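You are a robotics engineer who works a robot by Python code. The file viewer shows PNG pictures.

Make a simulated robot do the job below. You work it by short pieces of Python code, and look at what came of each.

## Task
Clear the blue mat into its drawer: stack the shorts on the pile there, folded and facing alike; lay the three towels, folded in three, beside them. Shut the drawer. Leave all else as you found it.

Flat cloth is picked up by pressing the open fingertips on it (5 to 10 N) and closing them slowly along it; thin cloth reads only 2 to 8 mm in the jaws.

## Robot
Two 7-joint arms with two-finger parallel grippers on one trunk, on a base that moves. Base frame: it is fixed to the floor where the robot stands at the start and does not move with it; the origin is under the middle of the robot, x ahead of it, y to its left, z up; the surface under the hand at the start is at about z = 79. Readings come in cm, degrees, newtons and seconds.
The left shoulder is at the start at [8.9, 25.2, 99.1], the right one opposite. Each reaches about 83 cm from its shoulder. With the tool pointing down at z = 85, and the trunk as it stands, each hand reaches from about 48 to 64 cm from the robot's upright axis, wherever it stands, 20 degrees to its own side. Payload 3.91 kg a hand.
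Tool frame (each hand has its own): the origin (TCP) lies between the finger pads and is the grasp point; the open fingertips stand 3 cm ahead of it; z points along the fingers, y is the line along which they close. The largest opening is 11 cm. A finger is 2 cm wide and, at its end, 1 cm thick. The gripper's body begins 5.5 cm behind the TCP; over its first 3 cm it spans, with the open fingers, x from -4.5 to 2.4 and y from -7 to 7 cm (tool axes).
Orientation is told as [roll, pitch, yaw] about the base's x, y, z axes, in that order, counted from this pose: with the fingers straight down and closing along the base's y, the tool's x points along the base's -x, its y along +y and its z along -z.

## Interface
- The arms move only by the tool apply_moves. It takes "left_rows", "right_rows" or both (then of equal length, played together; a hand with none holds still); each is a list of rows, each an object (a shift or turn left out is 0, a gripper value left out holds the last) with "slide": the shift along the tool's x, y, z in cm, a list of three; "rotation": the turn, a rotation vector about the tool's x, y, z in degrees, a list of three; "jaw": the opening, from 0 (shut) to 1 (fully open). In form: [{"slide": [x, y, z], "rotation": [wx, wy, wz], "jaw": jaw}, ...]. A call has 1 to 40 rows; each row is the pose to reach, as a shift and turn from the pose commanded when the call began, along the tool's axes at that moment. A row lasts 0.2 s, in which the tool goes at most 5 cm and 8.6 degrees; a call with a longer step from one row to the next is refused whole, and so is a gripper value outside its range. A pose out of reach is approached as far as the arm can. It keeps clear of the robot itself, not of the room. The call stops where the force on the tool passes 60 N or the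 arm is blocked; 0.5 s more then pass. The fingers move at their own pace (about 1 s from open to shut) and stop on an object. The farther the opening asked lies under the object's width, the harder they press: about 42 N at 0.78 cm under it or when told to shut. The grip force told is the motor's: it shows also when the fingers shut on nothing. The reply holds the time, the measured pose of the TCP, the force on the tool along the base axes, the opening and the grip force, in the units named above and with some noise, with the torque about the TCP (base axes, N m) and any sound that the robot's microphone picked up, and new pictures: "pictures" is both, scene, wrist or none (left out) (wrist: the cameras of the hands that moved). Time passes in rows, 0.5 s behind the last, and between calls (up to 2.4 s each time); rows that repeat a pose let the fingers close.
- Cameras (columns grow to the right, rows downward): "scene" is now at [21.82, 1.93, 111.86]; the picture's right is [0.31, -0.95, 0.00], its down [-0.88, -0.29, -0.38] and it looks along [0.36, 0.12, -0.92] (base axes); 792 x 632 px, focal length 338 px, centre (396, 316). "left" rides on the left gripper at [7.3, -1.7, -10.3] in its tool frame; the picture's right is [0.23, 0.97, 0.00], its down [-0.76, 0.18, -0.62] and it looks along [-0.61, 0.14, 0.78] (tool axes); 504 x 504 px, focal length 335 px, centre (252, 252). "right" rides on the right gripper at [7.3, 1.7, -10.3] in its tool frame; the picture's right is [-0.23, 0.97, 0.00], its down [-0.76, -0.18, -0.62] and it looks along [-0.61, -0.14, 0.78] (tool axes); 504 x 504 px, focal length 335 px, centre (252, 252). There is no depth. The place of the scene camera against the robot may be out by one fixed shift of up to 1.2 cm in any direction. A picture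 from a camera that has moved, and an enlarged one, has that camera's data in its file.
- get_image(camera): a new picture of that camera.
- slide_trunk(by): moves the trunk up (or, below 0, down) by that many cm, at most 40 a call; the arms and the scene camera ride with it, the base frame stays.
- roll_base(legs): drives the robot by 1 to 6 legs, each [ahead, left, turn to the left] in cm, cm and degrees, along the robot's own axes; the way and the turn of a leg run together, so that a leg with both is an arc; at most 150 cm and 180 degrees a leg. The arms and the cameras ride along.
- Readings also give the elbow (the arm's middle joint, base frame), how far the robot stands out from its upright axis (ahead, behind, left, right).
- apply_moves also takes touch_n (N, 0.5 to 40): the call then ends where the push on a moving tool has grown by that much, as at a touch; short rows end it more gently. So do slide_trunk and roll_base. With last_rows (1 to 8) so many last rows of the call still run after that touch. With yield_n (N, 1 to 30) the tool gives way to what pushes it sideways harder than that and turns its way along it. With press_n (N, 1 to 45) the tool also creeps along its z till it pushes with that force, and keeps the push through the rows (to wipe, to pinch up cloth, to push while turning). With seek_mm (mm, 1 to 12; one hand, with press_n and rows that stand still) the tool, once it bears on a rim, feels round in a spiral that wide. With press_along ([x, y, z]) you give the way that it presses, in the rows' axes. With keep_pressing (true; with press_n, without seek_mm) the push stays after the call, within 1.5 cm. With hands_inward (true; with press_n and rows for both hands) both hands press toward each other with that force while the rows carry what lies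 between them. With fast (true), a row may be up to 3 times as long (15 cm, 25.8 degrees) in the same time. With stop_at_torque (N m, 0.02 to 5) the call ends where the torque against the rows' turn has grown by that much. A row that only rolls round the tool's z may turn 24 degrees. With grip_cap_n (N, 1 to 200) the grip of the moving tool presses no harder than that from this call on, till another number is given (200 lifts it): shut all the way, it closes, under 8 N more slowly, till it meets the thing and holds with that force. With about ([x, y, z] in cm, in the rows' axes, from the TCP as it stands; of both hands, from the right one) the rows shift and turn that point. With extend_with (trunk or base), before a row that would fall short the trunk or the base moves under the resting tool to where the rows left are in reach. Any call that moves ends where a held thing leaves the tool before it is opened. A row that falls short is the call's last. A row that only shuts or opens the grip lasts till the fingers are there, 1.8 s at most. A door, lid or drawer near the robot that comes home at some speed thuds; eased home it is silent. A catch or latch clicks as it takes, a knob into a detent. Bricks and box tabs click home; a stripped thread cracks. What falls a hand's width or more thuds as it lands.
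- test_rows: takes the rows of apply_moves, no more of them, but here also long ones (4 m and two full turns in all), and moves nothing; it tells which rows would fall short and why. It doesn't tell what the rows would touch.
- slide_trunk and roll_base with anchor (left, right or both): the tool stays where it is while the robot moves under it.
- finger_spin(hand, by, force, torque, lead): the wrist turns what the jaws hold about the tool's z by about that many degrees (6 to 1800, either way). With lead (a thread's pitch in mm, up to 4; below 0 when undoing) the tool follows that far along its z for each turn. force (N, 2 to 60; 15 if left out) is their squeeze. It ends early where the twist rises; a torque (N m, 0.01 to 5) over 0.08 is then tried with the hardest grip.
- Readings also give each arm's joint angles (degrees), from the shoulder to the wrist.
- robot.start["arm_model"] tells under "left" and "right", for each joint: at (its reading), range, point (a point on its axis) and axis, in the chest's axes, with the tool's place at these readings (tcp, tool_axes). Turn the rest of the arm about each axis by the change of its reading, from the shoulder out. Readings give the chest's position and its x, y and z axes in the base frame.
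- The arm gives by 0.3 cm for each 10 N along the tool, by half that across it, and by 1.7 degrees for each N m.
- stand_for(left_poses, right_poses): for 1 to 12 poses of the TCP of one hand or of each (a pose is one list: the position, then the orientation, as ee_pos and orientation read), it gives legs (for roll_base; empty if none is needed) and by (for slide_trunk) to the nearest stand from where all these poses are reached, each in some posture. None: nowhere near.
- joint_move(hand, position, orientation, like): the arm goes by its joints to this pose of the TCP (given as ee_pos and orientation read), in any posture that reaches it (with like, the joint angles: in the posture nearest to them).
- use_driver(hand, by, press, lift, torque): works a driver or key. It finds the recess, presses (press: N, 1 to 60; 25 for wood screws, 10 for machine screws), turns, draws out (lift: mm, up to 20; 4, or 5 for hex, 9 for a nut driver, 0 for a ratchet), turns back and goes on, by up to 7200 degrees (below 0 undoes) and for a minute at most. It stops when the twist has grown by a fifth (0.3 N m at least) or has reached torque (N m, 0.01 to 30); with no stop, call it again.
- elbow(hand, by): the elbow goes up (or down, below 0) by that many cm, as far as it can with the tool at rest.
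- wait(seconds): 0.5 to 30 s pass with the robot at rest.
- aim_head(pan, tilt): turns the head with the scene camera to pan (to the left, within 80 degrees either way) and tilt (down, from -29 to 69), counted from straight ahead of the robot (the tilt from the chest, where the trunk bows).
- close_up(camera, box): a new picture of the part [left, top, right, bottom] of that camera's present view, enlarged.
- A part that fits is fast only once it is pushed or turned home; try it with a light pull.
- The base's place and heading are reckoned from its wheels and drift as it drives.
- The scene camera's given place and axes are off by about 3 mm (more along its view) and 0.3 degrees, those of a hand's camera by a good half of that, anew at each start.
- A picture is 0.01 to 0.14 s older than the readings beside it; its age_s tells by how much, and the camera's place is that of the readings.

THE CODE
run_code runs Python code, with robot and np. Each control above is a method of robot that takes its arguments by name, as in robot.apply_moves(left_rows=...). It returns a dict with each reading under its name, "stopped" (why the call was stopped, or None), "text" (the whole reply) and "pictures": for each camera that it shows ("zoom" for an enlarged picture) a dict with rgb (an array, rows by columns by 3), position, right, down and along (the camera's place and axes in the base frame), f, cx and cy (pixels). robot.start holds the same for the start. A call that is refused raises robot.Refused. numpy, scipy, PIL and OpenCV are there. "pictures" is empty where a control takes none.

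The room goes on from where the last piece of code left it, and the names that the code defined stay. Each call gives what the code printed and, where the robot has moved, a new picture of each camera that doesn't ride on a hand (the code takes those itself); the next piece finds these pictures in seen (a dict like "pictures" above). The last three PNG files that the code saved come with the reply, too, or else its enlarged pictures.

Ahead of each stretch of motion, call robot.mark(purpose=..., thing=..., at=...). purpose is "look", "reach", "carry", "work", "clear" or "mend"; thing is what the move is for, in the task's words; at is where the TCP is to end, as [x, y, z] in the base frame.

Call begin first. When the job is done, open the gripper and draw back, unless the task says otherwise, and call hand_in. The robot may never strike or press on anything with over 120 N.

Request:
begin()

```text
The code runs in /workdir/runs/start0.
time_s: 0.0
left_ee_pos: [47.38, 28.94, 84.36]
left_orientation: [-0.2, 0.1, -0.1]
left_force: [0.0, 0.0, 0.0]
left_moment: [0.0, 0.0, 0.0]
left_grip_width: 10.99
left_gripper_force: 0.0
left_joint angles: [98.6, 53.2, -47.3, 116.4, 83.8, -114.5, 55.7]
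left_elbow: [29.11, 50.51, 90.91]
right_ee_pos: [55.65, -12.52, 91.97]
right_orientation: [-0.1, -0.1, 0.3]
right_force: [0.0, 0.0, 0.0]
right_moment: [0.0, 0.0, 0.0]
right_grip_width: 10.99
right_gripper_force: 0.0
right_joint angles: [121.7, 23.6, -62.6, 89.2, 84.9, -115.5, 63.1]
right_elbow: [40.51, -36.1, 98.01]
trunk travel left (down, up): [-25.0, 26.4]
robot x, y, heading: [-0.28, 0.15, -0.1]
stands out: [61.0, 32.0, 58.0, 44.0]
chest position: [7.35, 0.0, 100.3]
chest axes: [[0.8068, 0.0, -0.5908], [0.0, 1.0, 0.0], [0.5908, 0.0, 0.8068]]
head pan, tilt: [18.1, 67.5]
at 0 s; pictures: scene
```

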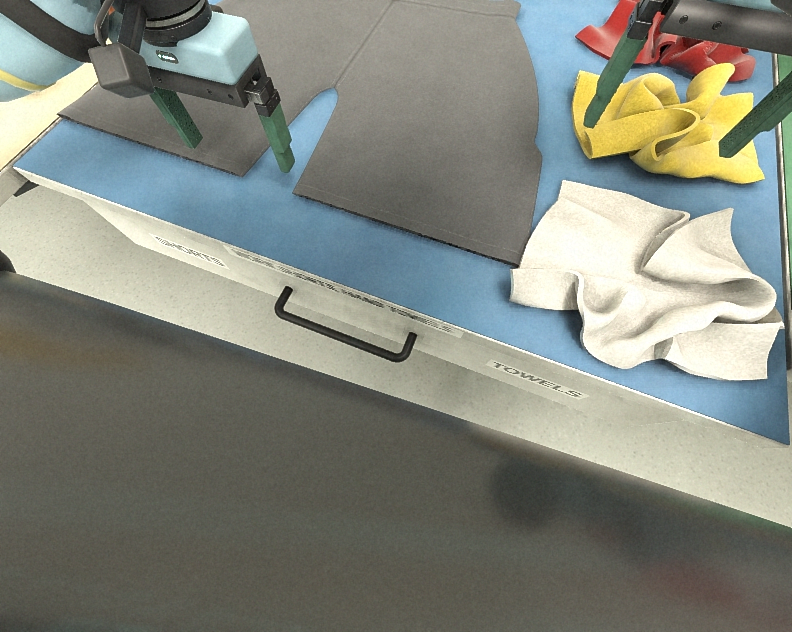

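```python
import json, os
from PIL import Image
print(robot.start.keys())
print(robot.start['text'] if 'text' in robot.start else '')
print(json.dumps(robot.start['arm_model'], default=str))
def save(p, name):
    Image.fromarray(np.asarray(p['rgb']).astype(np.uint8)).save(name)
for c in ['left','right']:
    r = robot.get_image(camera=c)
    p = r['pictures'][c]
    save(p, f'{c}0.png')
    print({k:v for k,v in p.items() if k!='rgb'})
r = robot.get_image(camera='scene'); p0=r['pictures']['scene']
print({k:v for k,v in p0.items() if k!='rgb'})
print(r.keys())
```

```text
dict_keys(['stopped', 'text', 'time_s', 'left_ee_pos', 'left_orientation', 'left_force', 'left_moment', 'left_grip_width', 'left_gripper_force', 'left_joint angles', 'left_elbow', 'right_ee_pos', 'right_orientation', 'right_force', 'right_moment', 'right_grip_width', 'right_gripper_force', 'right_joint angles', 'right_elbow', 'trunk travel left (down, up)', 'robot x, y, heading', 'stands out', 'chest position', 'chest axes', 'head pan, tilt', 'pictures', 'arm_model'])
time_s: 0.0
left_ee_pos: [47.38, 28.94, 84.36]
left_orientation: [-0.2, 0.1, -0.1]
left_force: [0.0, 0.0, 0.0]
left_moment: [0.0, 0.0, 0.0]
left_grip_width: 10.99
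left_gripper_force: 0.0
left_joint angles: [98.6, 53.2, -47.3, 116.4, 83.8, -114.5, 55.7]
left_elbow: [29.11, 50.51, 90.91]
right_ee_pos: [55.65, -12.52, 91.97]
right_orientation: [-0.1, -0.1, 0.3]
right_force: [0.0, 0.0, 0.0]
right_moment: [0.0, 0.0, 0.0]
right_grip_width: 10.99
right_gripper_force: 0.0
right_joint angles: [121.7, 23.6, -62.6, 89.2, 84.9, -115.5, 63.1]
right_elbow: [40.51, -36.1, 98.01]
trunk travel left (down, up): [-25.0, 26.4]
robot x, y, heading: [-0.28, 0.15, -0.1]
stands out: [61.0, 32.0, 58.0, 44.0]
chest position: [7.35, 0.0, 100.3]
chest axes: [[0.8068, 0.0, -0.5908], [0.0, 1.0, 0.0], [0.5908, 0.0, 0.8068]]
head pan, tilt: [18.1, 67.5]
{"left": {"at": [98.64, 53.17, -47.35, 116.4, 83.75, -114.53, 55.71], "range": [[-66.0, 170.0], [-23.0, 147.0], [-147.0, 147.0], [2.0, 144.0], [-164.0, 164.0], [-115.0, 115.0], [-172.0, 172.0]], "point": [[2.0, 18.2, 0.0], [2.0, 25.2, 0.0], [7.92, 33.19, 0.9], [23.16, 50.52, 5.27], [27.03, 44.7, 12.81], [30.52, 29.01, 26.16], [33.76, 28.99, 21.72]], "axis": [[0.0, -1.0, 0.0], [-0.1502, 0.0, 0.9887], [-0.5926, -0.8005, -0.09], [0.6467, -0.4061, -0.6457], [-0.1667, 0.7508, -0.6392], [-0.6696, -0.562, -0.4856], [-0.5893, 0.004, 0.8079]], "slides": [false, false, false, false, false, false, false], "tcp": [41.71, 28.94, 10.81], "tool_axes": [[-0.8079, 0.0016, -0.5893], [0.0036, 1.0, -0.0023], [0.5893, -0.004, -0.8079]]}, "right": {"at": [121.7, 23.6, -62.63, 89.2, 84.9, -115.47, 63.12], "range": [[-66.0, 170.0], [-23.0, 147.0], [-147.0, 147.0], [2.0, 144.0], [-164.0, 164.0], [-115.0, 115.0], [-172.0, 172.0]], "point": [[2.0, -18.2, 0.0], [2.0, -25.2, 0.0], [9.78, -29.2, 4.81], [28.13, -36.08, 17.76], [31.17, -29.38, 24.93], [32.67, -12.5, 37.14], [35.92, -12.51, 32.71]], "axis": [[0.0, -1.0, 0.0], [0.5255, 0.0, -0.8508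], [0.7796, -0.4004, 0.4815], [-0.6233, -0.4213, 0.6588], [0.0717, 0.8081, 0.5847], [0.7202, -0.4475, 0.5301], [0.5921, -0.0018, -0.8058]], "slides": [false, false, false, false, false, false, false], "tcp": [43.92, -12.53, 21.83], "tool_axes": [[-0.8058, -0.0052, -0.5921], [-0.0031, 1.0, -0.0045], [0.5921, -0.0018, -0.8058]]}}
{'position': array([40.1 , 27.25, 94.62]), 'right': array([-0.2257,  0.9742, -0.0032]), 'down': array([0.763 , 0.1788, 0.6211]), 'along': array([ 0.6056,  0.1378, -0.7837]), 'f': 334.7, 'cx': 252.0, 'cy': 252.0, 'age_s': 0.046}
{'position': array([ 48.36, -10.82, 102.24]), 'right': array([ 0.2221,  0.975 , -0.0011]), 'down': array([ 0.7616, -0.1727,  0.6247]), 'along': array([ 0.6088, -0.1396, -0.7809]), 'f': 334.7, 'cx': 252.0, 'cy': 252.0, 'age_s': 0.027}
{'position': array([ 21.82,   1.93, 111.86]), 'right': array([ 0.31  , -0.9507,  0.    ]), 'down': array([-0.8783, -0.2864, -0.383 ]), 'along': array([ 0.3641,  0.1187, -0.9238]), 'f': 338.5, 'cx': 396.0, 'cy': 316.0, 'age_s': 0.037}
dict_keys(['stopped', 'text', 'taken', 'pictures'])
at 0 s; pictures: left0.png, right0.png
```

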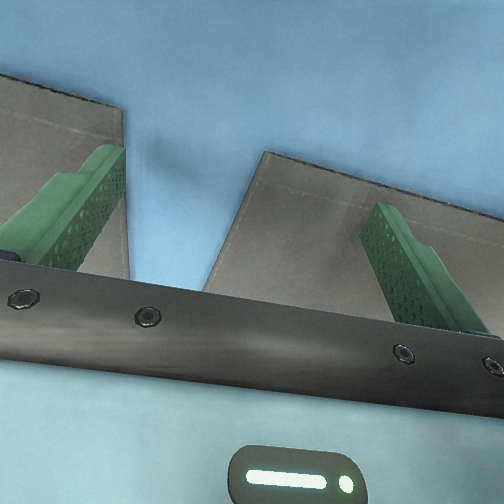

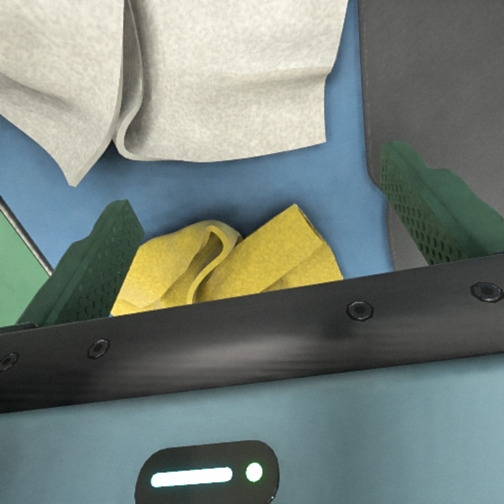

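```python
z=robot.close_up(camera='scene', box=[130,210,630,430]); save(z['pictures']['zoom'],'z1.png')
robot.mark(purpose='look', thing='blue mat', at=[47.4,28.9,84.4])
r=robot.aim_head(pan=0, tilt=35); print(r['text'])
p1=r['pictures']['scene']; print({k:v for k,v in p1.items() if k!='rgb'})
```

```text
time_s: 1.4
left_ee_pos: [47.38, 28.94, 84.36]
left_orientation: [-0.2, 0.1, -0.1]
left_force: [0.1, 0.0, 0.1]
left_moment: [0.0, 0.01, 0.0]
left_grip_width: 10.99
left_gripper_force: 0.1
left_joint angles: [98.6, 53.2, -47.3, 116.4, 83.8, -114.5, 55.7]
left_elbow: [29.11, 50.51, 90.91]
right_ee_pos: [55.65, -12.52, 91.97]
right_orientation: [-0.1, -0.1, 0.3]
right_force: [0.0, 0.2, 0.1]
right_moment: [-0.02, 0.0, 0.0]
right_grip_width: 10.99
right_gripper_force: 0.1
right_joint angles: [121.7, 23.6, -62.6, 89.2, 84.9, -115.5, 63.1]
right_elbow: [40.51, -36.1, 98.01]
trunk travel left (down, up): [-25.0, 26.4]
robot x, y, heading: [-0.28, 0.15, -0.1]
stands out: [61.0, 32.0, 58.0, 44.0]
chest position: [7.35, 0.0, 100.3]
chest axes: [[0.8068, 0.0, -0.5908], [0.0, 1.0, 0.0], [0.5908, 0.0, 0.8068]]
head pan, tilt: [0.1, 35.0]
{'position': array([2.5710e+01, 1.0000e-02, 1.1652e+02]), 'right': array([ 0.001, -1.   ,  0.   ]), 'down': array([-5.734e-01, -6.000e-04, -8.193e-01]), 'along': array([ 8.193e-01,  8.000e-04, -5.734e-01]), 'f': 338.5, 'cx': 396.0, 'cy': 316.0, 'age_s': 0.02}
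at 1 s; pictures: scene, z1.png
```

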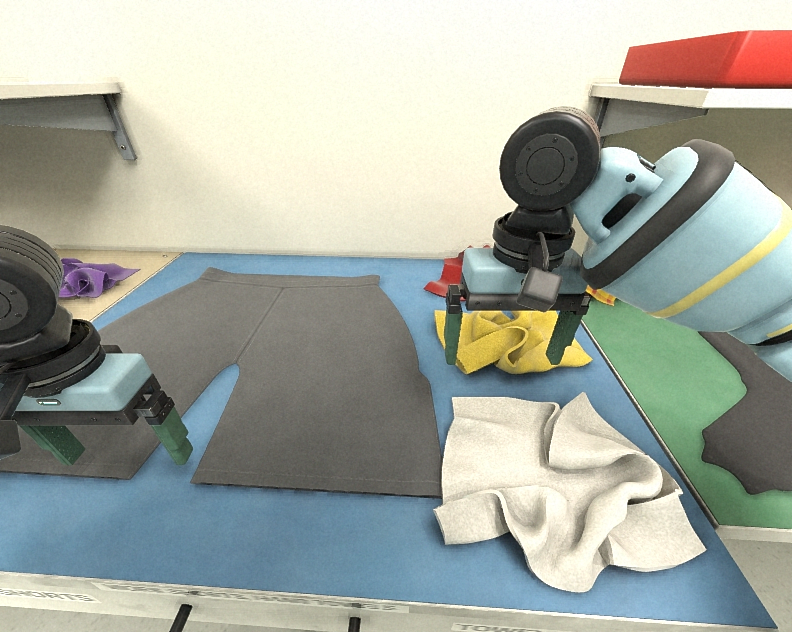

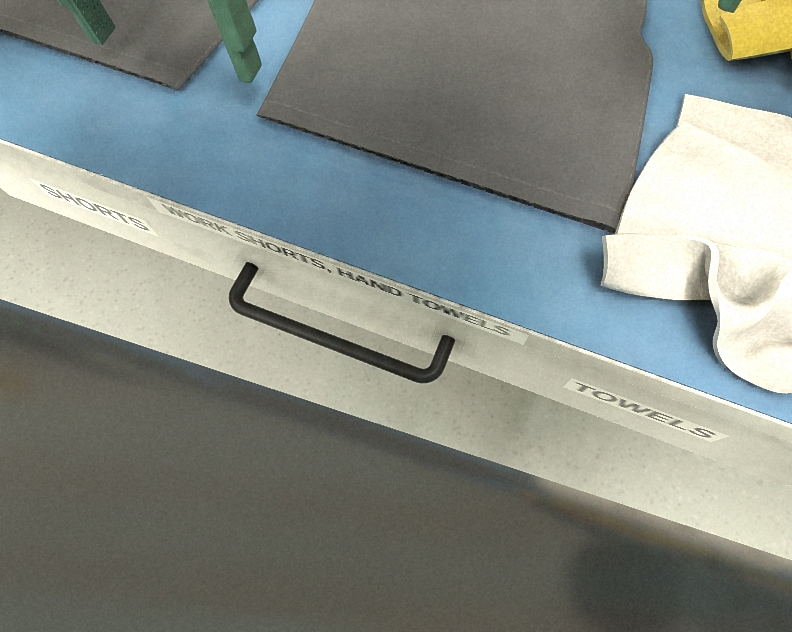

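```python
import cv2
from scipy.spatial.transform import Rotation as Rot
def ray(p,u,v):
    d=np.array(p['along'])+np.array(p['right'])*(u-p['cx'])/p['f']+np.array(p['down'])*(v-p['cy'])/p['f']
    return np.array(p['position'],float), d/np.linalg.norm(d)
def onz(p,u,v,z=79):
    o,d=ray(p,u,v); return o+d*(z-o[2])/d[2]
def onx(p,u,v,x):
    o,d=ray(p,u,v); return o+d*(x-o[0])/d[0]
def proj(p,P):
    q=np.array(P,float)-np.array(p['position']); a=q@np.array(p['along'])
    return np.stack([p['cx']+p['f']*(q@np.array(p['right']))/a, p['cy']+p['f']*(q@np.array(p['down']))/a],-1)
def tri(obs):
    A=np.zeros((3,3));b=np.zeros(3)
    for p,u,v in obs:
        o,d=ray(p,u,v);M=np.eye(3)-np.outer(d,d);A+=M;b+=M@o
    X=np.linalg.solve(A,b)
    return X,[np.round(proj(p,X)-[u,v],1) for p,u,v in obs]
def ortho(p,name,xr=(25,115),yr=(-55,70),z=79,s=8,grid=10,pts=None):
    W=int((yr[1]-yr[0])*s);H=int((xr[1]-xr[0])*s)
    Y,X=np.meshgrid(yr[1]-(np.arange(W)+.5)/s, xr[1]-(np.arange(H)+.5)/s)
    P=np.stack([X,Y,np.full_like(X,z)],-1)
    uv=proj(p,P).astype(np.float32)-0.5
    a=(P-np.array(p['position']))@np.array(p['along'])
    uv[a<=0]=-10
    im=cv2.remap(np.ascontiguousarray(np.asarray(p['rgb']).astype(np.uint8)),uv[...,0],uv[...,1],cv2.INTER_CUBIC)
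    if grid:
        ov=im.copy()
        for x in range(int(np.ceil(xr[0]/grid))*grid,int(xr[1])+1,grid):
            v=int((xr[1]-x)*s);cv2.line(ov,(0,v),(W,v),(255,0,255),1)
        for y in range(int(np.ceil(yr[0]/grid))*grid,int(yr[1])+1,grid):
            u=int((yr[1]-y)*s);cv2.line(ov,(u,0),(u,H),(255,0,255),1)
        im=cv2.addWeighted(im,0.7,ov,0.3,0)
        for x in range(int(np.ceil(xr[0]/grid))*grid,int(xr[1])+1,grid):
            v=int((xr[1]-x)*s);cv2.putText(im,str(x),(2,v-2),0,0.45,(255,0,0),1)
        for y in range(int(np.ceil(yr[0]/grid))*grid,int(yr[1])+1,grid):
            u=int((yr[1]-y)*s);cv2.putText(im,str(y),(u+2,12),0,0.45,(255,0,0),1)
    if pts is not None:
        for q in pts:
            cv2.circle(im,(int((yr[1]-q[1])*s),int((xr[1]-q[0])*s)),4,(255,0,0),1)
    if name: Image.fromarray(im).save(name)
    return im
ortho(p1,'o1.png'); ortho(p0,'o0.png')
for a,b in [((294,193),(192,483)),((244,175),(132,479)),((518,266),(440,496)),((511,301),(446,545)),((562,180),(453,397))]:
    print(tri([(p0,*a),(p1,*b)]))
```

```text
(array([45.63259557, 22.46344213, 80.17591788]), [array([0.2, 0.1]), array([-0.2, -0. ])])
(array([45.48641081, 28.51755936, 81.23294638]), [array([0.4, 0.2]), array([-0.5, -0. ])])
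(array([44.81288434, -4.88171239, 78.98519466]), [array([-0.6, -0.4]), array([0.7, 0.3])])
(array([39.65311737, -4.77046888, 80.06254073]), [array([-0.2, -0.1]), array([0.2, 0.1])])
(array([59.48082677, -8.21860702, 78.46604252]), [array([0.5, 0.3]), array([-0.5, -0.2])])
at 1 s; pictures: o1.png, o0.png
```

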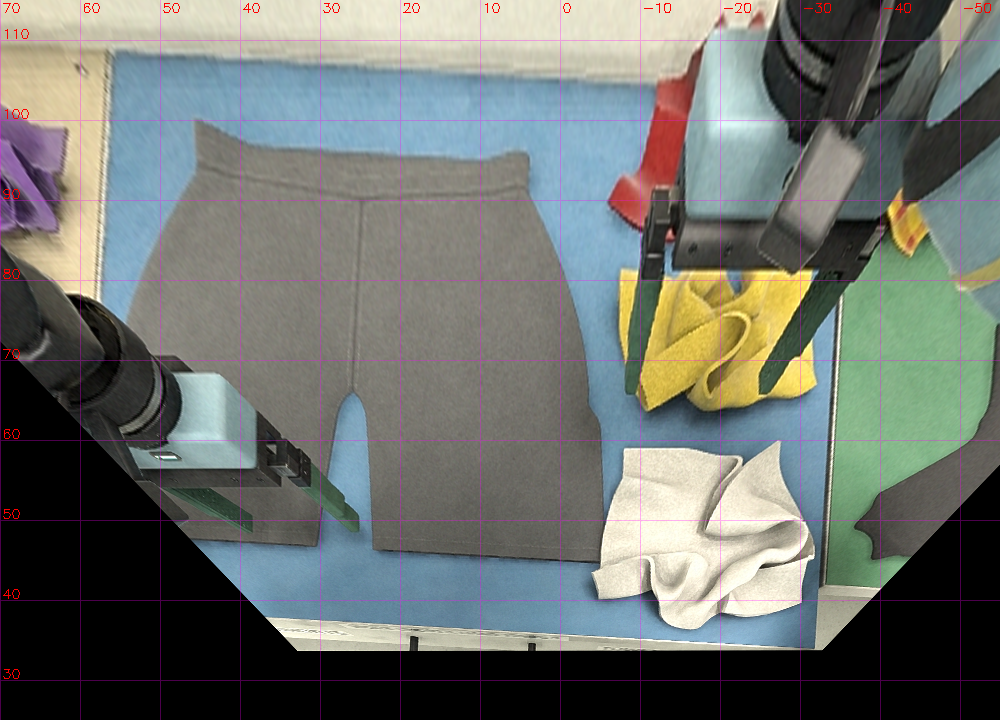

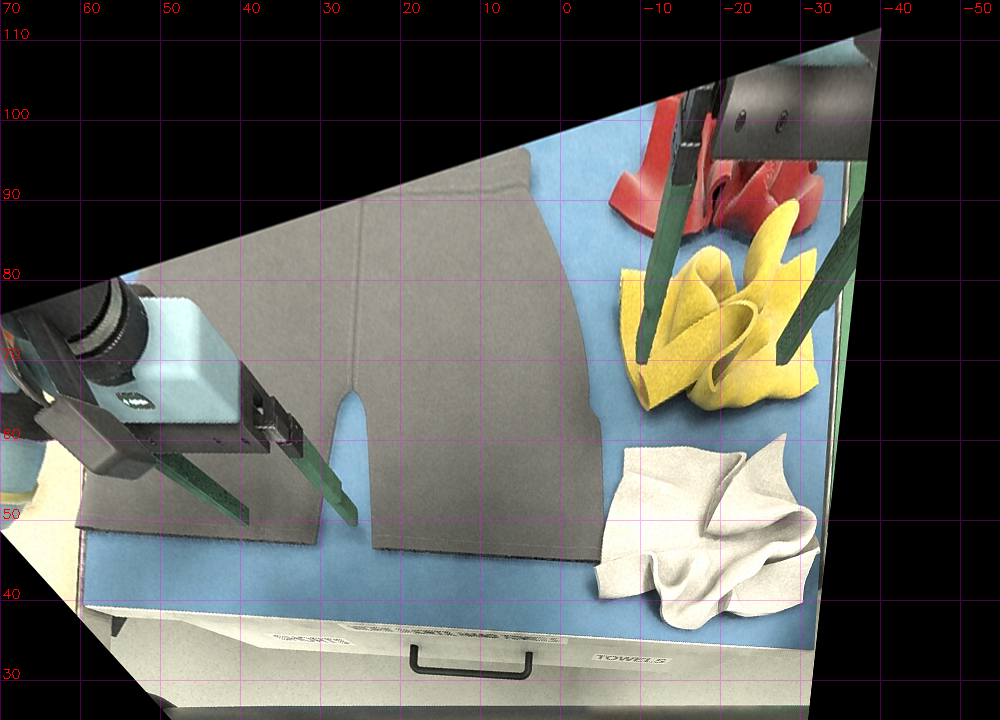

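```python
robot.mark(purpose='look', thing='blue mat', at=[47.4,28.9,84.4])
r=robot.aim_head(pan=50, tilt=45); p2=r['pictures']['scene']; save(p2,'s2.png')
r=robot.aim_head(pan=-45, tilt=50); p3=r['pictures']['scene']
print(r['text'])
```

```text
time_s: 5.1
left_ee_pos: [47.38, 28.94, 84.36]
left_orientation: [-0.2, 0.1, -0.1]
left_force: [-0.2, 0.2, 0.1]
left_moment: [-0.03, -0.03, 0.0]
left_grip_width: 10.99
left_gripper_force: 0.0
left_joint angles: [98.6, 53.2, -47.3, 116.4, 83.8, -114.5, 55.7]
left_elbow: [29.11, 50.51, 90.91]
right_ee_pos: [55.65, -12.52, 91.97]
right_orientation: [-0.1, -0.1, 0.3]
right_force: [0.5, 0.1, -0.2]
right_moment: [-0.02, 0.07, 0.0]
right_grip_width: 10.99
right_gripper_force: 0.0
right_joint angles: [121.7, 23.6, -62.6, 89.2, 84.9, -115.5, 63.1]
right_elbow: [40.51, -36.1, 98.01]
trunk travel left (down, up): [-25.0, 26.4]
robot x, y, heading: [-0.28, 0.15, -0.1]
stands out: [61.0, 32.0, 58.0, 44.0]
chest position: [7.35, 0.0, 100.3]
chest axes: [[0.8068, 0.0, -0.5908], [0.0, 1.0, 0.0], [0.5908, 0.0, 0.8068]]
head pan, tilt: [-45.1, 50.1]
at 5 s; pictures: scene, s2.png
```

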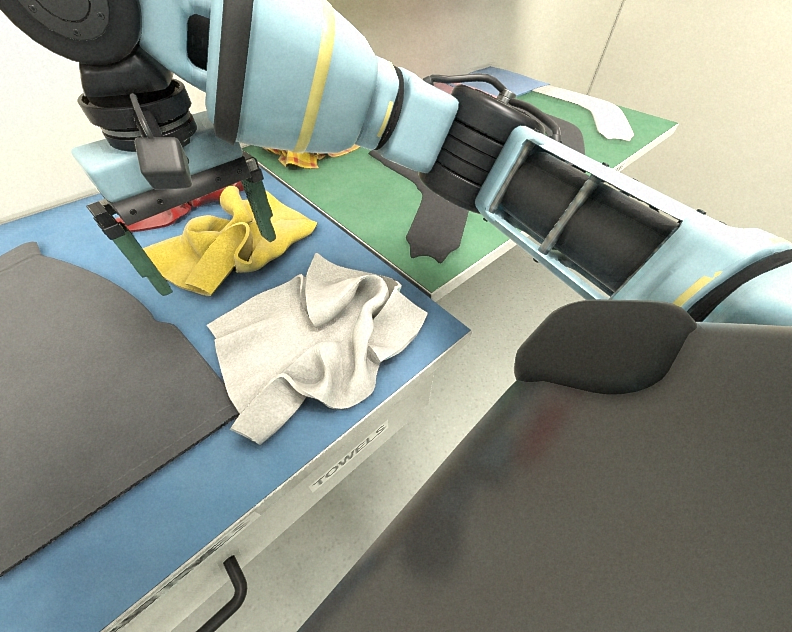

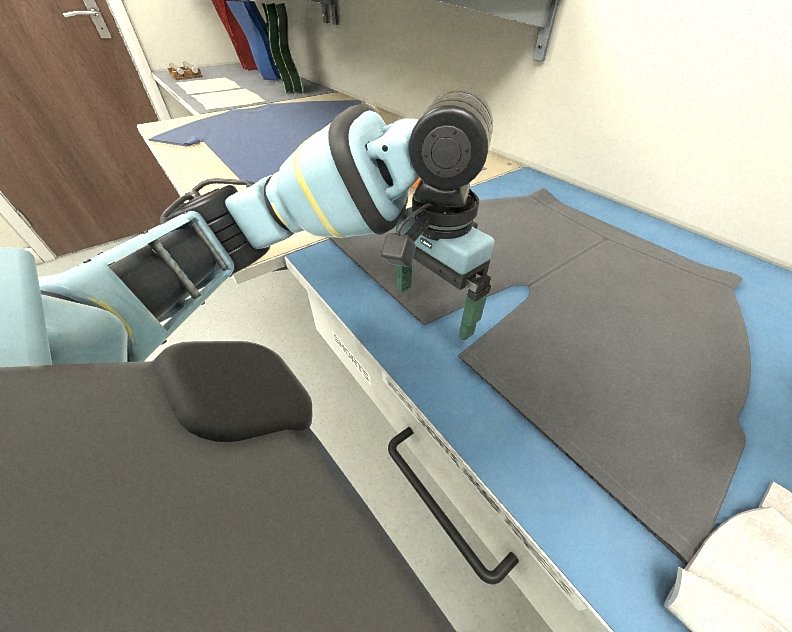

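```python
np.set_printoptions(precision=2,suppress=True,linewidth=150)
for p in (p0,p1,p2,p3): print(p['position'])
print('h left att',tri([(p0,288,289),(p2,408,431),(p1,187,607)]))
print('h right att',tri([(p0,414,335),(p2,514,556),(p3,230,559),(p1,355,620)]))
print('h left corner',tri([(p0,279,310),(p2,393,445)]))
print('h right corner',tri([(p0,401,358),(p2,493,578),(p3,240,598)]))
print('mat FR',tri([(p0,789,444),(p3,471,330),(p1,777,629)]))
print('mat FL',tri([(p0,13,168),(p2,286,256)]))
print('hem',tri([(p0,294,193),(p2,459,356),(p1,192,483)]))
print('hem',tri([(p0,244,175),(p2,424,324),(p1,132,479)]))
print('crotch',tri([(p0,334,87),(p2,527,287),(p1,237,363)]))
print('drawer bottom L',tri([(p0,137,244),(p2,317,331)]))
print('drawer top L',tri([(p0,81,197),(p2,306,290)]))
o=ortho(p2,'o2.png',xr=(20,115),yr=(-20,105)); o=ortho(p3,'o3.png',xr=(20,115),yr=(-75,50))
```

```text
[ 21.82   1.93 111.86]
[ 25.71   0.01 116.52]
[ 21.68   6.89 114.88]
[ 21.89  -5.99 114.1 ]
h left att (array([37.84, 23.26, 68.69]), [array([0.6, 1.4]), array([ 1.1, -1.1]), array([-1.4,  0.7])])
h right att (array([36.8 ,  4.35, 69.19]), [array([-0.4, -0.3]), array([0.5, 0.2]), array([0.4, 1.4]), array([ 0.6, -1.1])])
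h left corner (array([34.25, 22.54, 70.07]), [array([ 0., -0.]), array([-0. ,  0.1])])
h right corner (array([32.84,  4.78, 70.91]), [array([ 0.7, -0.4]), array([-1.2,  0.7]), array([-0.6, -0.3])])
mat FR (array([ 34.11, -32.35,  78.38]), [array([ 0.2, -0. ]), array([0.1, 1. ]), array([ 0.4, -1.3])])
mat FL (array([38.8 , 58.  , 79.74]), [array([ 0.4, -0.7]), array([-0.4,  0.3])])
hem (array([46.03, 22.9 , 79.51]), [array([-0.2,  0.7]), array([ 0.5, -0.1]), array([-0.3, -0.3])])
hem (array([46.6 , 30.08, 79.45]), [array([-0.6,  1.7]), array([1.3, 0.1]), array([-0.8, -1. ])])
crotch (array([66.18, 25.91, 78.83]), [array([0.1, 2.2]), array([ 1.5, -1.4]), array([-0.8,  0.3])])
drawer bottom L (array([38.3 , 50.04, 67.17]), [array([-0.5,  0.9]), array([ 0.7, -0.4])])
drawer top L (array([38.47, 50.6 , 77.06]), [array([-1.3,  1.8]), array([ 1.5, -0.7])])
at 5 s; pictures: o2.png, o3.png
```

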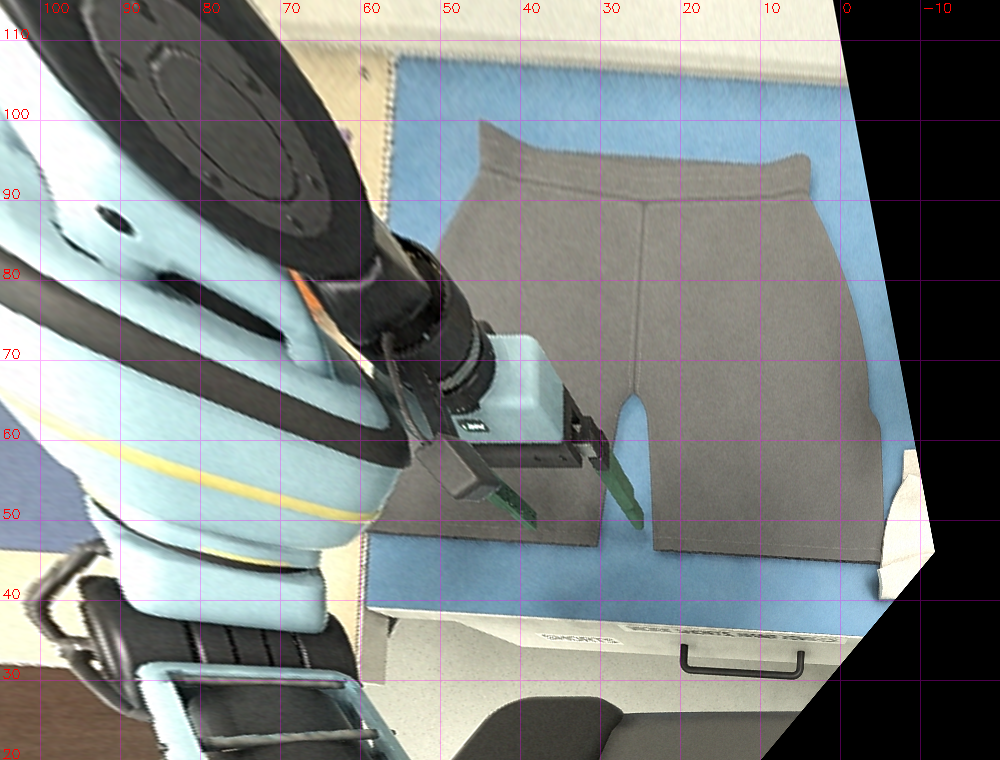

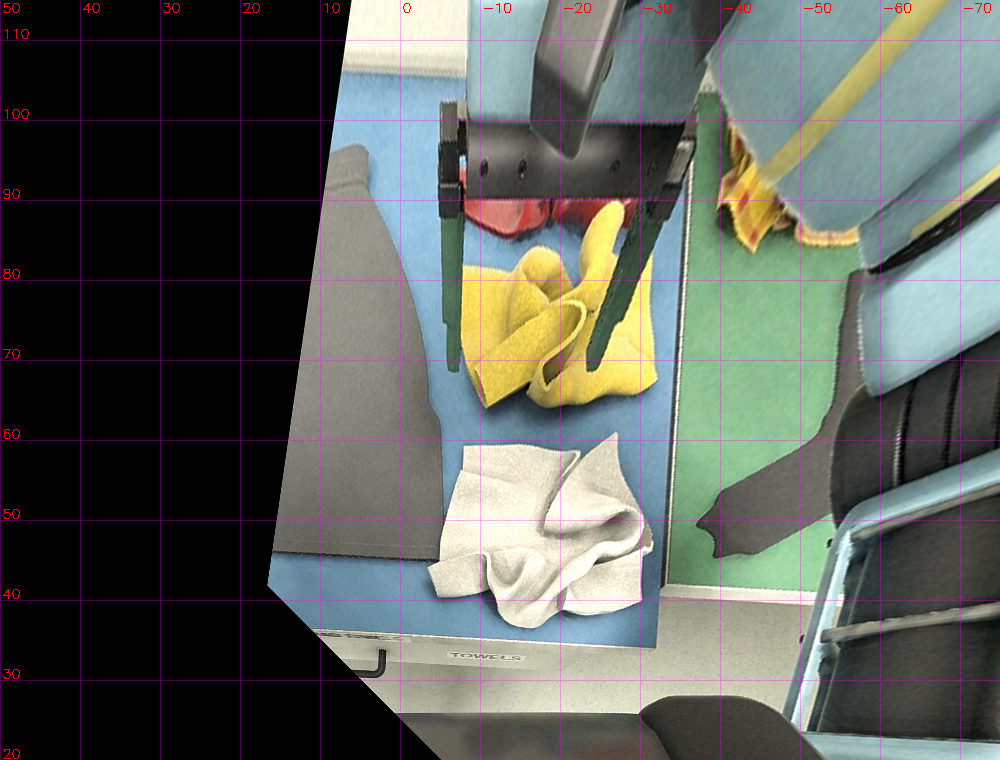

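```python
from scipy.optimize import least_squares
AM=robot.start['arm_model']
R0=np.diag([-1.,1.,-1.])
def ori2R(o): return Rot.from_euler('xyz',o,degrees=True).as_matrix()@R0
def R2ori(R): return Rot.from_matrix(R@R0.T).as_euler('xyz',degrees=True)
def rodr(a,t):
    K=np.array([[0,-a[2],a[1]],[a[2],0,-a[0]],[-a[1],a[0],0]]);return np.eye(3)+np.sin(t)*K+(1-np.cos(t))*K@K
AMn={h:dict(at=np.array(m['at']),rng=np.array(m['range']),pt=np.array(m['point']),ax=np.array(m['axis'])/np.linalg.norm(m['axis'],axis=1)[:,None],tcp=np.array(m['tcp']),T=np.array(m['tool_axes'])) for h,m in AM.items()}
def fk(h,q,chest,full=False):
    m=AMn[h];R=np.eye(3);t=np.zeros(3);pts=[];axs=[]
    for i in range(7):
        pts.append(R@m['pt'][i]+t);axs.append(R@m['ax'][i])
        Ri=rodr(m['ax'][i],np.radians(q[i]-m['at'][i]))
        t=t+R@(m['pt'][i]-Ri@m['pt'][i]);R=R@Ri
    cp,cR=chest
    P=cp+cR@(R@m['tcp']+t);RR=cR@R@m['T'].T
    if full: return P,RR,[cp+cR@p for p in pts],[cR@a for a in axs]
    return P,RR
def chest_of(r): return (np.array(r['chest position'],float),np.array(r['chest axes'],float).T)
ch0=chest_of(robot.start)
for h in ('left','right'):
    P,R=fk(h,robot.start[h+'_joint angles'],ch0);print(P,R2ori(R),robot.start[h+'_ee_pos'])
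P,R,pts,axs=fk('left',robot.start['left_joint angles'],ch0,True);print(np.array(pts),np.array(axs))
```

```text
[47.38 28.95 84.38] [-0.29  0.13 -0.08] [47.38, 28.94, 84.36]
[ 55.68 -12.54  91.98] [-0.1  -0.09  0.31] [55.65, -12.52, 91.97]
[[  8.96  18.2   99.12]
 [  8.96  25.2   99.12]
 [ 14.27  33.19  96.35]
 [ 29.13  50.53  90.86]
 [ 36.71  44.72  94.66]
 [ 47.43  29.04 103.37]
 [ 47.42  29.01  97.88]] [[ 0.   -1.    0.  ]
 [ 0.46  0.    0.89]
 [-0.53 -0.8   0.28]
 [ 0.14 -0.41 -0.9 ]
 [-0.51  0.75 -0.42]
 [-0.83 -0.56  0.  ]
 [ 0.    0.01  1.  ]]
at 5 s; pictures: none, as the robot has not moved
```

```python
from scipy.spatial.transform import Slerp
from scipy.interpolate import PchipInterpolator
YAW=-3.46
def Rz(a): return Rot.from_euler('z',a,degrees=True).as_matrix()
def Ry(a): return Rot.from_euler('y',a,degrees=True).as_matrix()
def Rx(a): return Rot.from_euler('x',a,degrees=True).as_matrix()
def mkR(zdir,ydir):
    z=np.array(zdir,float);z/=np.linalg.norm(z);y=np.array(ydir,float);y-=z*(y@z);y/=np.linalg.norm(y)
    return np.stack([np.cross(y,z),y,z],1)
def ik(h,P,R,chest,q0,w=0.002,margin=1.0):
    m=AMn[h];lo=m['rng'][:,0]+margin;hi=m['rng'][:,1]-margin
    q0=np.clip(np.array(q0,float),lo+.01,hi-.01)
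    def f(q):
        p,r=fk(h,q,chest)
        return np.concatenate([p-P,Rot.from_matrix(r@R.T).as_rotvec()*25,w*(q-q0)])
    s=least_squares(f,q0,bounds=(lo,hi),max_nfev=60)
    return s.x,np.linalg.norm(s.fun[:3]),np.degrees(np.linalg.norm(s.fun[3:6])/25)
def chest_at(x,y,hd,ch=None):
    ch=ch or ch0
    c=ch[0]-np.array([-0.28,0.15,0]) if ch is ch0 else ch[0]
    return (np.array([x,y,0])+Rz(hd)@c,Rz(hd)@ch[1])
S={'last':robot.start}
def upd(r):
    if 'left_ee_pos' in r: S['last']=r
    return r
def cur(h):
    r=S['last'];return np.array(r[h+'_ee_pos'],float),ori2R(r[h+'_orientation'])
def brief(r):
    print('t',r['time_s'],'stopped:',r['stopped'],'| base',r['robot x, y, heading'],'trunk',r['trunk travel left (down, up)'],'chest',r['chest position'])
    for h in ('left','right'):
        print(' ',h,r[h+'_ee_pos'],r[h+'_orientation'],'F',r[h+'_force'],'w',r[h+'_grip_width'],'gf',r[h+'_gripper_force'],'q',r[h+'_joint angles'],'elb',r[h+'_elbow'])
    known=('time_s','left_','right_','trunk travel','robot x','stands out','chest ','head pan')
    for l in r['text'].split('\n'):
        if not l.startswith(known): print('  >>',l)
upd(r)
ch=chest_at(-45,32.5,YAW)
for sgn in (1,-1):
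  for tilt in (15,30):
    R=Rz(YAW)@mkR([np.cos(np.radians(tilt)),0,-np.sin(np.radians(tilt))],[0,0,sgn])
    q=robot.start['right_joint angles']
    for pull in (0,15,30,40):
        q,e1,e2=ik('right',np.array([32.5,13.7,69.5])-pull*Rz(YAW)[:,0],R,ch,q)
        print(sgn,tilt,pull,q.round(0),round(e1,1),round(e2,1),fk('right',q,ch,True)[2][3], 'cam side',R[:,0])
for pl in ([[95,44,82,0,0,0]],[[95,44,81,0,-30,0]],[[95,44,81,0,-45,0],[50,57,82,0,0,0]]):
    r=robot.stand_for(left_poses=pl);print(r['text'])
```

```text
1 15 0 [ 79.  10. -44.  63. -27. -36. 155.] 0.0 0.0 [-13.6    1.49  76.14] cam side [0.06 1.   0.  ]
1 15 15 [ 59.  21. -45. 102. -30. -54. 153.] 0.0 0.0 [-23.91  -4.35  70.55] cam side [0.06 1.   0.  ]
1 15 30 [ 39.  28. -49. 126. -43. -65. 154.] 0.0 0.0 [-34.43  -7.32  68.9 ] cam side [0.06 1.   0.  ]
1 15 40 [ 26.  32. -55. 137. -58. -69. 158.] 0.0 0.0 [-41.7   -8.78  69.8 ] cam side [0.06 1.   0.  ]
1 30 0 [ 86.  12. -50.  63.   0. -48. 142.] 0.0 0.0 [-11.14   0.16  79.36] cam side [0.06 1.   0.  ]
1 30 15 [ 68.  25. -51. 104.  -8. -68. 147.] 0.0 0.0 [-19.89  -6.4   73.75] cam side [0.06 1.   0.  ]
1 30 30 [ 52.  32. -55. 130. -20. -81. 152.] 0.0 0.0 [-28.4   -9.61  71.31] cam side [0.06 1.   0.  ]
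1 30 40 [ 41.  35. -63. 142. -35. -88. 154.] 0.0 0.0 [-34.52 -10.61  70.63] cam side [0.06 1.   0.  ]
-1 15 0 [ 116.   15. -121.   63.   -5.  -48.   33.] 0.0 0.0 [-5.74 -1.34 91.59] cam side [-0.06 -1.    0.  ]
-1 15 15 [ 117.   27. -124.  102.  -10.  -76.   33.] 0.0 0.0 [-8.04 -8.13 92.63] cam side [-0.06 -1.    0.  ]
-1 15 30 [ 111.   30. -129.  126.  -18. -102.   31.] 0.0 0.0 [-9.67 -9.55 89.6 ] cam side [-0.06 -1.    0.  ]
-1 15 40 [  93.   33. -124.  137.  -37. -114.   17.] 0.0 0.0 [-14.84 -10.76  81.53] cam side [-0.06 -1.    0.  ]
-1 30 0 [ 116.   17. -112.   63.   19.  -42.    7.] 0.0 0.0 [-5.84 -2.39 92.42] cam side [-0.06 -1.    0.  ]
-1 30 15 [ 116.   31. -113.  104.    7.  -68.   17.] 0.0 0.0 [ -9.11 -10.11  92.68] cam side [-0.06 -1.    0.  ]
-1 30 30 [ 111.   36. -118.  130.   -3.  -92.   22.] 0.0 0.0 [-11.25 -12.2   90.03] cam side [-0.06 -1.    0.  ]
-1 30 40 [ 103.   32. -124.  143.  -12. -111.   24.] 0.0 0.0 [-11.9  -10.52  85.82] cam side [-0.06 -1.    0.  ]
legs: [[30.0, 15.0, 0.0], [0.0, 0.0, -15.0]]
by: 10.0
legs: [[22.5, 7.5, 0.0], [0.0, 0.0, -15.0]]
by: 0.0
legs: [[22.5, 7.5, 0.0]]
by: 0.0
at 5 s; pictures: scene
```

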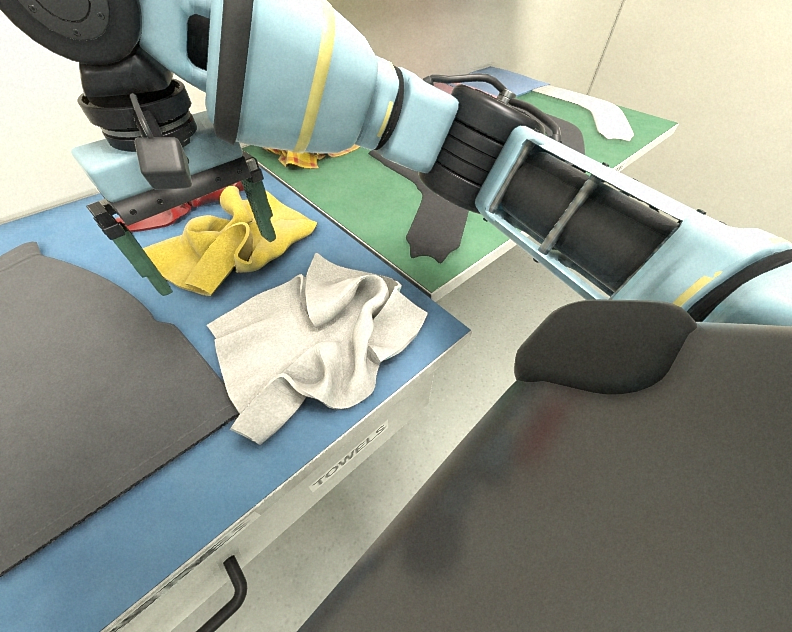

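```python
robot.mark(purpose='reach', thing='drawer', at=[32.5,13.7,69.5])
r=robot.aim_head(pan=0, tilt=33)
r=upd(robot.roll_base(legs=[[-43,31,-3.4]])); brief(r)
p4=r['pictures']['scene']; print(p4['position'])
z=robot.close_up(camera='scene', box=[330,230,630,400]); pz=z['pictures']['zoom']; print({k:v for k,v in pz.items() if k!='rgb'}, pz['rgb'].shape)
```

```text
t 10.0 stopped: None | base [-42.32, 32.09, -3.6] trunk [-25.0, 26.4] chest [-34.97, 32.01, 100.28]
  left [6.75, 58.45, 84.35] [-0.2, 0.1, -3.6] F [-0.1, -0.1, 0.1] w 10.99 gf 0.1 q [98.6, 53.2, -47.3, 116.4, 83.7, -114.5, 55.7] elb [-10.2, 81.1, 90.91]
  right [12.5, 16.56, 91.94] [-0.1, -0.1, -3.2] F [0.1, 0.0, -0.1] w 10.99 gf 0.1 q [121.7, 23.6, -62.6, 89.2, 84.9, -115.5, 63.1] elb [-4.1, -6.01, 98.0]
[-16.49  30.9  116.86]
{'position': array([-16.49,  30.9 , 116.86]), 'right': array([-0.06, -1.  , -0.  ]), 'down': array([-0.54,  0.03, -0.84]), 'along': array([ 0.84, -0.05, -0.54]), 'f': 893.6, 'cx': 174.2, 'cy': 318.6, 'age_s': 0.04} (632, 792, 3)
at 10 s; pictures: scene, 017_zoom.png
```

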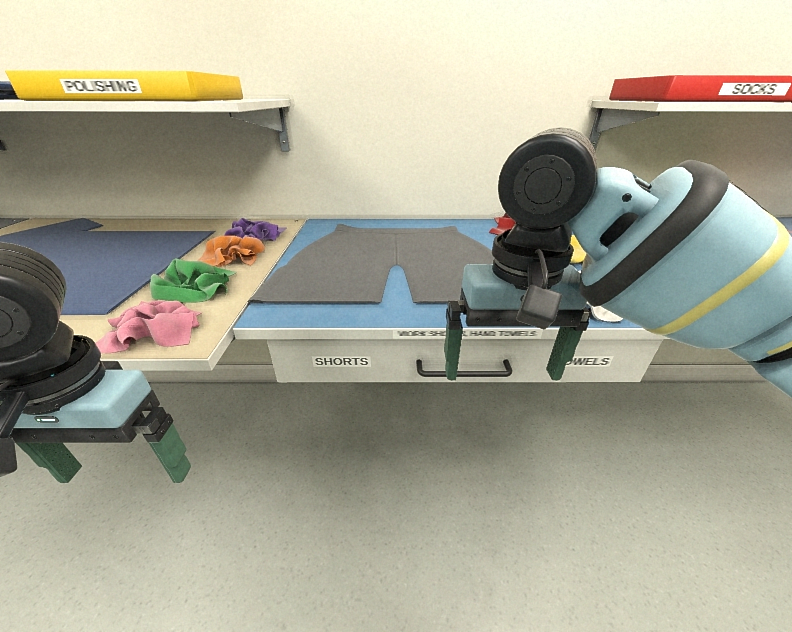

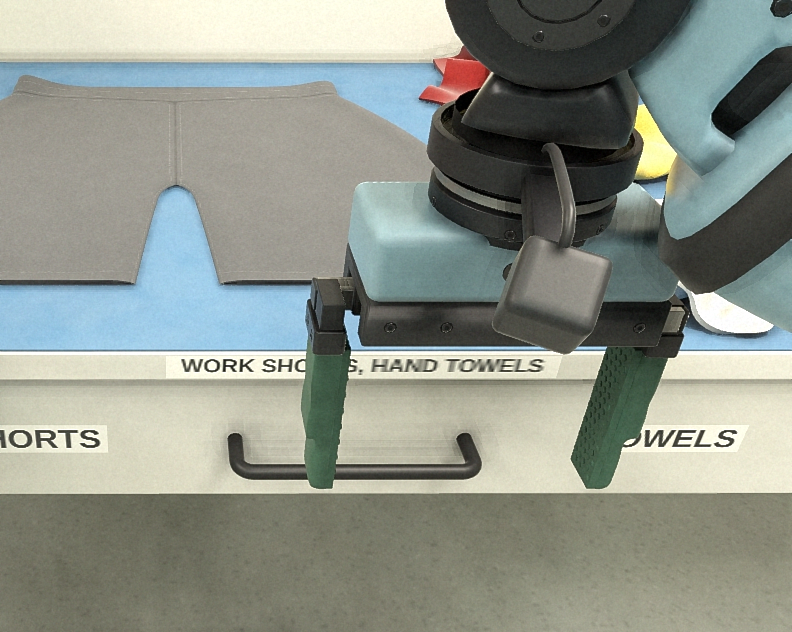

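```python
print('hemR',tri([(p0,294,193),(pz,221,283)]),onz(p0,294,193,79.3),onz(pz,221,283,79.3))
print('hemL',tri([(p0,244,175),(pz,135,282)]),onz(p0,244,175,79.3),onz(pz,135,282,79.3))
print('crotch',tri([(p0,334,87),(pz,176,185)]),onz(p0,334,87,79.3),onz(pz,176,185,79.3))
print('att L',tri([(p0,288,289),(p2,408,431),(pz,235,438)]))
print('att R',tri([(p0,414,335),(p2,514,556),(p3,230,559),(pz,463,438)]))
print('mat FL',tri([(p0,13,168),(p2,286,256),(p4,233,328)]))
print('drawer BL',tri([(p0,137,244),(p2,317,331),(p4,279,382)]))
print('drawer BR',tri([(p3,429,400),(p4,640,382)]))
# bar: fit line from two views
def plane(p,a,b):
    o,d1=ray(p,*a);_,d2=ray(p,*b);n=np.cross(d1,d2);return n/np.linalg.norm(n),o
n1,o1=plane(p0,(292,318),(388,355));n2,o2=plane(pz,(260,471),(450,471))
for y in (6,14,21):
    print(y,np.linalg.solve(np.array([[n1[0],n1[2]],[n2[0],n2[2]]]),[n1@o1-n1[1]*y,n2@o2-n2[1]*y]))
print(tri([(p2,527,166),(p4,305,220),(p1,184,253)]))
print('shelfL',tri([(p1,121,83),(p4,289,99)]),'shelfR',tri([(p1,591,86),(p4,593,101)]))
ortho(p4,'o4.png',xr=(20,115),yr=(-45,105),s=7)
```

```text
hemR (array([46.46, 23.22, 79.21]), [array([-0.4, -0.8]), array([0.7, 1. ])]) [46.3  23.06 79.3 ] [46.49 23.27 79.3 ]
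hemL (array([47.04, 30.32, 79.28]), [array([-0.1, -0.3]), array([0.2, 0.4])]) [46.99 30.26 79.3 ] [47.08 30.34 79.3 ]
crotch (array([66.01, 25.78, 79.28]), [array([0., 0.]), array([-0., -0.])]) [65.98 25.77 79.3 ] [65.95 25.78 79.3 ]
att L (array([37.3 , 22.72, 70.31]), [array([-1. ,  0.5]), array([ 1. , -1.4]), array([1.7, 1.6])])
att R (array([36.71,  4.35, 69.77]), [array([-0.4, -1.2]), array([ 1.2, -0.2]), array([-1.2,  1.6]), array([2.8, 2.5])])
mat FL (array([39.2 , 59.24, 79.03]), [array([ 0.6, -0.8]), array([-0.7, -0.3]), array([0.4, 0.5])])
drawer BL (array([39.46, 53.21, 64.08]), [array([0.4, 1. ]), array([ 0.2, -1.6]), array([0.6, 0.6])])
drawer BR (array([ 35.75, -27.26,  63.06]), [array([-1. ,  0.1]), array([0.9, 0.3])])
6 [32.78 70.2 ]
14 [33.29 70.17]
21 [33.73 70.16]
(array([110.39,  57.09,  78.17]), [array([-1.3, -0.5]), array([0.4, 0.4]), array([ 1. , -0.6])])
shelfL (array([110.05,  56.57, 116.05]), [array([-0.4, -1.1]), array([0.1, 0.7])]) shelfR (array([100.2 , -35.39, 115.61]), [array([ 0.2, -0.8]), array([-0.1,  0.5])])
at 10 s; pictures: o4.png
```

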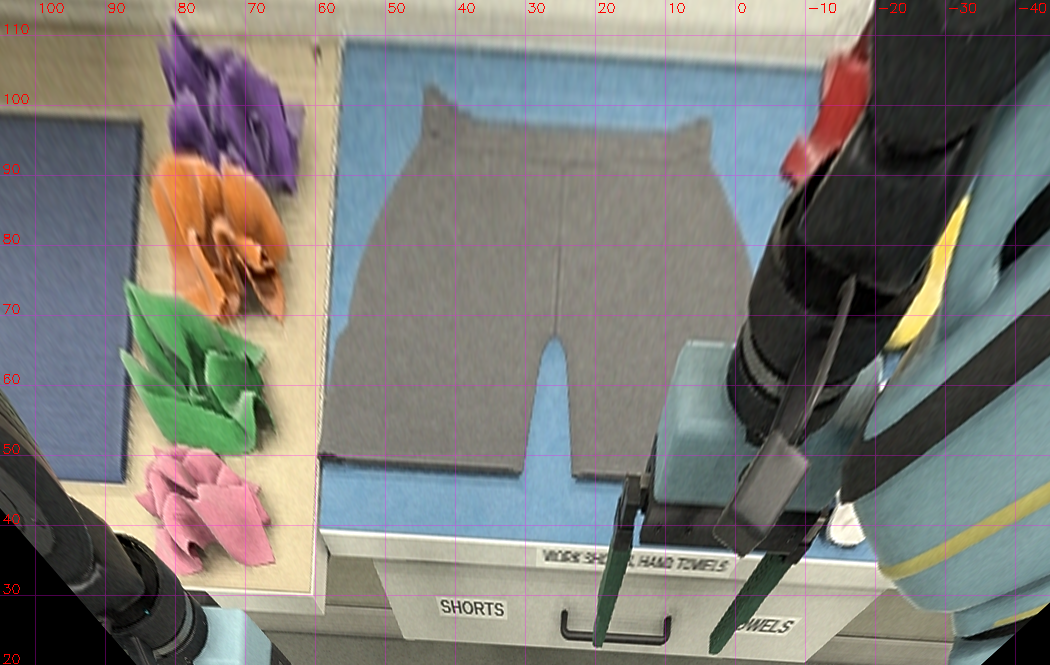

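```python
def W(p,R=None,jaw=None,v=None): return dict(p=np.array(p,float),R=R,jaw=jaw,v=v)
JAW={'left':1.0,'right':1.0}
def _prep(h,wps,start=None):
    p,R=start or cur(h);out=[dict(p=p,R=R,jaw=JAW[h],v=None)]
    for w in wps:
        w=dict(w)
        if w['R'] is None: w['R']=out[-1]['R']
        if w['jaw'] is None: w['jaw']=out[-1]['jaw']
        out.append(w)
    return out
def plan(left=None,right=None,v=4.0,w=7.0,start=None,hold=0,ease=True):
    hs={h:_prep(h,x,(start or {}).get(h)) for h,x in (('left',left),('right',right)) if x}
    n=len(next(iter(hs.values())))
    assert all(len(x)==n for x in hs.values())
    dur=[]
    for i in range(1,n):
        d=0.3
        for x in hs.values():
            vv=x[i]['v'] or v
            d=max(d,np.linalg.norm(x[i]['p']-x[i-1]['p'])/vv,np.degrees(Rot.from_matrix(x[i]['R']@x[i-1]['R'].T).magnitude())/w)
        dur.append(d)
    T=np.concatenate([[0],np.cumsum(dur)])
    N=max(1,int(np.ceil(T[-1]+(1.0 if ease else 0))))
    while True:
        k=np.arange(1,N+1)
        if ease and N>=4:
            sp=np.ones(N);sp[0]=0.55;sp[-1]=0.45
            ts=np.cumsum(sp)/sp.sum()*T[-1]
        else: ts=k/N*T[-1]
        ts=np.clip(ts,0,T[-1])
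        res={};ok=True
        for h,x in hs.items():
            Pp=np.array([a['p'] for a in x])
            P=PchipInterpolator(T,Pp)(ts)
            Rs=Slerp(T,Rot.from_matrix(np.array([a['R'] for a in x])))(ts).as_matrix()
            J=np.interp(ts,T,[a['jaw'] for a in x])
            PP=np.vstack([x[0]['p'],P]);RR=np.concatenate([[x[0]['R']],Rs])
            if np.max(np.linalg.norm(np.diff(PP,axis=0),axis=1))>4.9 or max(np.degrees(Rot.from_matrix(RR[i+1]@RR[i].T).magnitude()) for i in range(N))>8.4: ok=False
            res[h]=(x[0],P,Rs,J)
        if ok: break
        N+=1
    rows={};ab={}
    for h,(x0,P,Rs,J) in res.items():
        rr=[dict(slide=[float(a) for a in x0['R'].T@(p-x0['p'])],rotation=[float(a) for a in np.degrees(Rot.from_matrix(x0['R'].T@R).as_rotvec())],jaw=float(np.clip(j,0,1))) for p,R,j in zip(P,Rs,J)]
        rows[h+'_rows']=rr+[dict(rr[-1]) for _ in range(hold)];ab[h]=(P,Rs,J)
    return rows,ab
def test(left=None,right=None,**k):
    rows,ab=plan(left,right,**k);print('rows',len(next(iter(rows.values()))));r=robot.test_rows(**rows);print(r['text']);return r
def go(left=None,right=None,v=4.0,w=7.0,hold=0,start=None,quiet=False,ease=True,**kw):
    rows,ab=plan(left,right,v,w,start,hold,ease)
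    n=len(next(iter(rows.values())));assert n<=40,n
    r=upd(robot.apply_moves(**rows,**kw))
    for h in ab: JAW[h]=float(ab[h][2][-1])
    if not quiet: brief(r)
    return r
def grip(n=1,quiet=False,left=None,right=None,**kw):
    rows={h+'_rows':[dict(jaw=j)]*n for h,j in (('left',left),('right',right)) if j is not None}
    r=upd(robot.apply_moves(**rows,**kw))
    for h,j in (('left',left),('right',right)):
        if j is not None: JAW[h]=j
    if not quiet: brief(r)
    return r
def pic(c,name=None):
    p=robot.get_image(camera=c)['pictures'][c]
    if name: save(p,name)
    return p
def zoom(c,box,name=None):
    p=robot.close_up(camera=c,box=[int(b) for b in box])['pictures']['zoom']
    if name: save(p,name)
    return p
ex=Rz(YAW)[:,0];ey=Rz(YAW)[:,1];ez=np.array([0,0,1.])
tl=np.radians(20)
RH=Rz(YAW)@mkR([np.cos(tl),0,-np.sin(tl)],[0,0,-1])
bar=np.array([33.3,13.6,70.2])
pre=bar-RH[:,2]*7
test(right=[W(pre,RH,0.35)])
```

```text
rows 17
every row is in reach
at 10 s; pictures: scene
```

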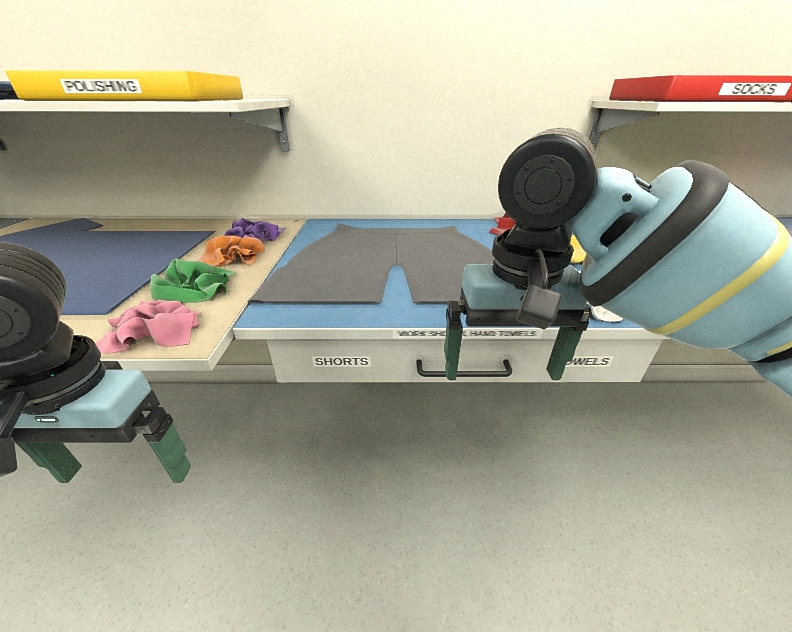

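```python
robot.mark(purpose='reach', thing='drawer handle', at=list(bar-RH[:,2]))
r=go(right=[W(pre,RH,0.35)])
pr=pic('right','r.png'); ps=pic('scene')
print(proj(pr,bar),proj(pr,bar+5*ey),proj(pr,bar-5*ey))
P,R=cur('right')
print(proj(ps,[P+R@[0,s*1.9,3] for s in (1,-1)]))
pz=zoom('scene',[400,300,600,460],'z.png')
print(proj(pz,[P+R@[0,s*2.4,3] for s in (1,-1)]))
```

```text
t 14.8 stopped: None | base [-42.36, 32.12, -3.6] trunk [-25.0, 26.4] chest [-35.07, 32.08, 100.3]
  left [6.68, 58.52, 84.37] [-0.2, 0.1, -3.6] F [0.0, 0.1, 0.1] w 10.99 gf 0.1 q [98.7, 53.2, -47.3, 116.4, 83.8, -114.5, 55.7] elb [-10.23, 81.2, 90.9]
  right [26.73, 14.01, 72.6] [-70.1, 0.0, 86.6] F [0.4, -1.0, -0.3] w 3.89 gf 0.2 q [121.7, 26.1, -119.2, 91.7, 1.6, -61.6, 25.2] elb [-5.0, -7.3, 95.19]
  >> right joints allow a turn about the tool's z of: [260.0, -220.0]
[251.18 159.26] [269.22 232.6 ] [225.89  56.5 ]
[[471.22 390.89]
 [472.23 372.22]]
[[281.78 368.55]
 [286.81 275.4 ]]
at 15 s; pictures: scene, r.png, z.png
```

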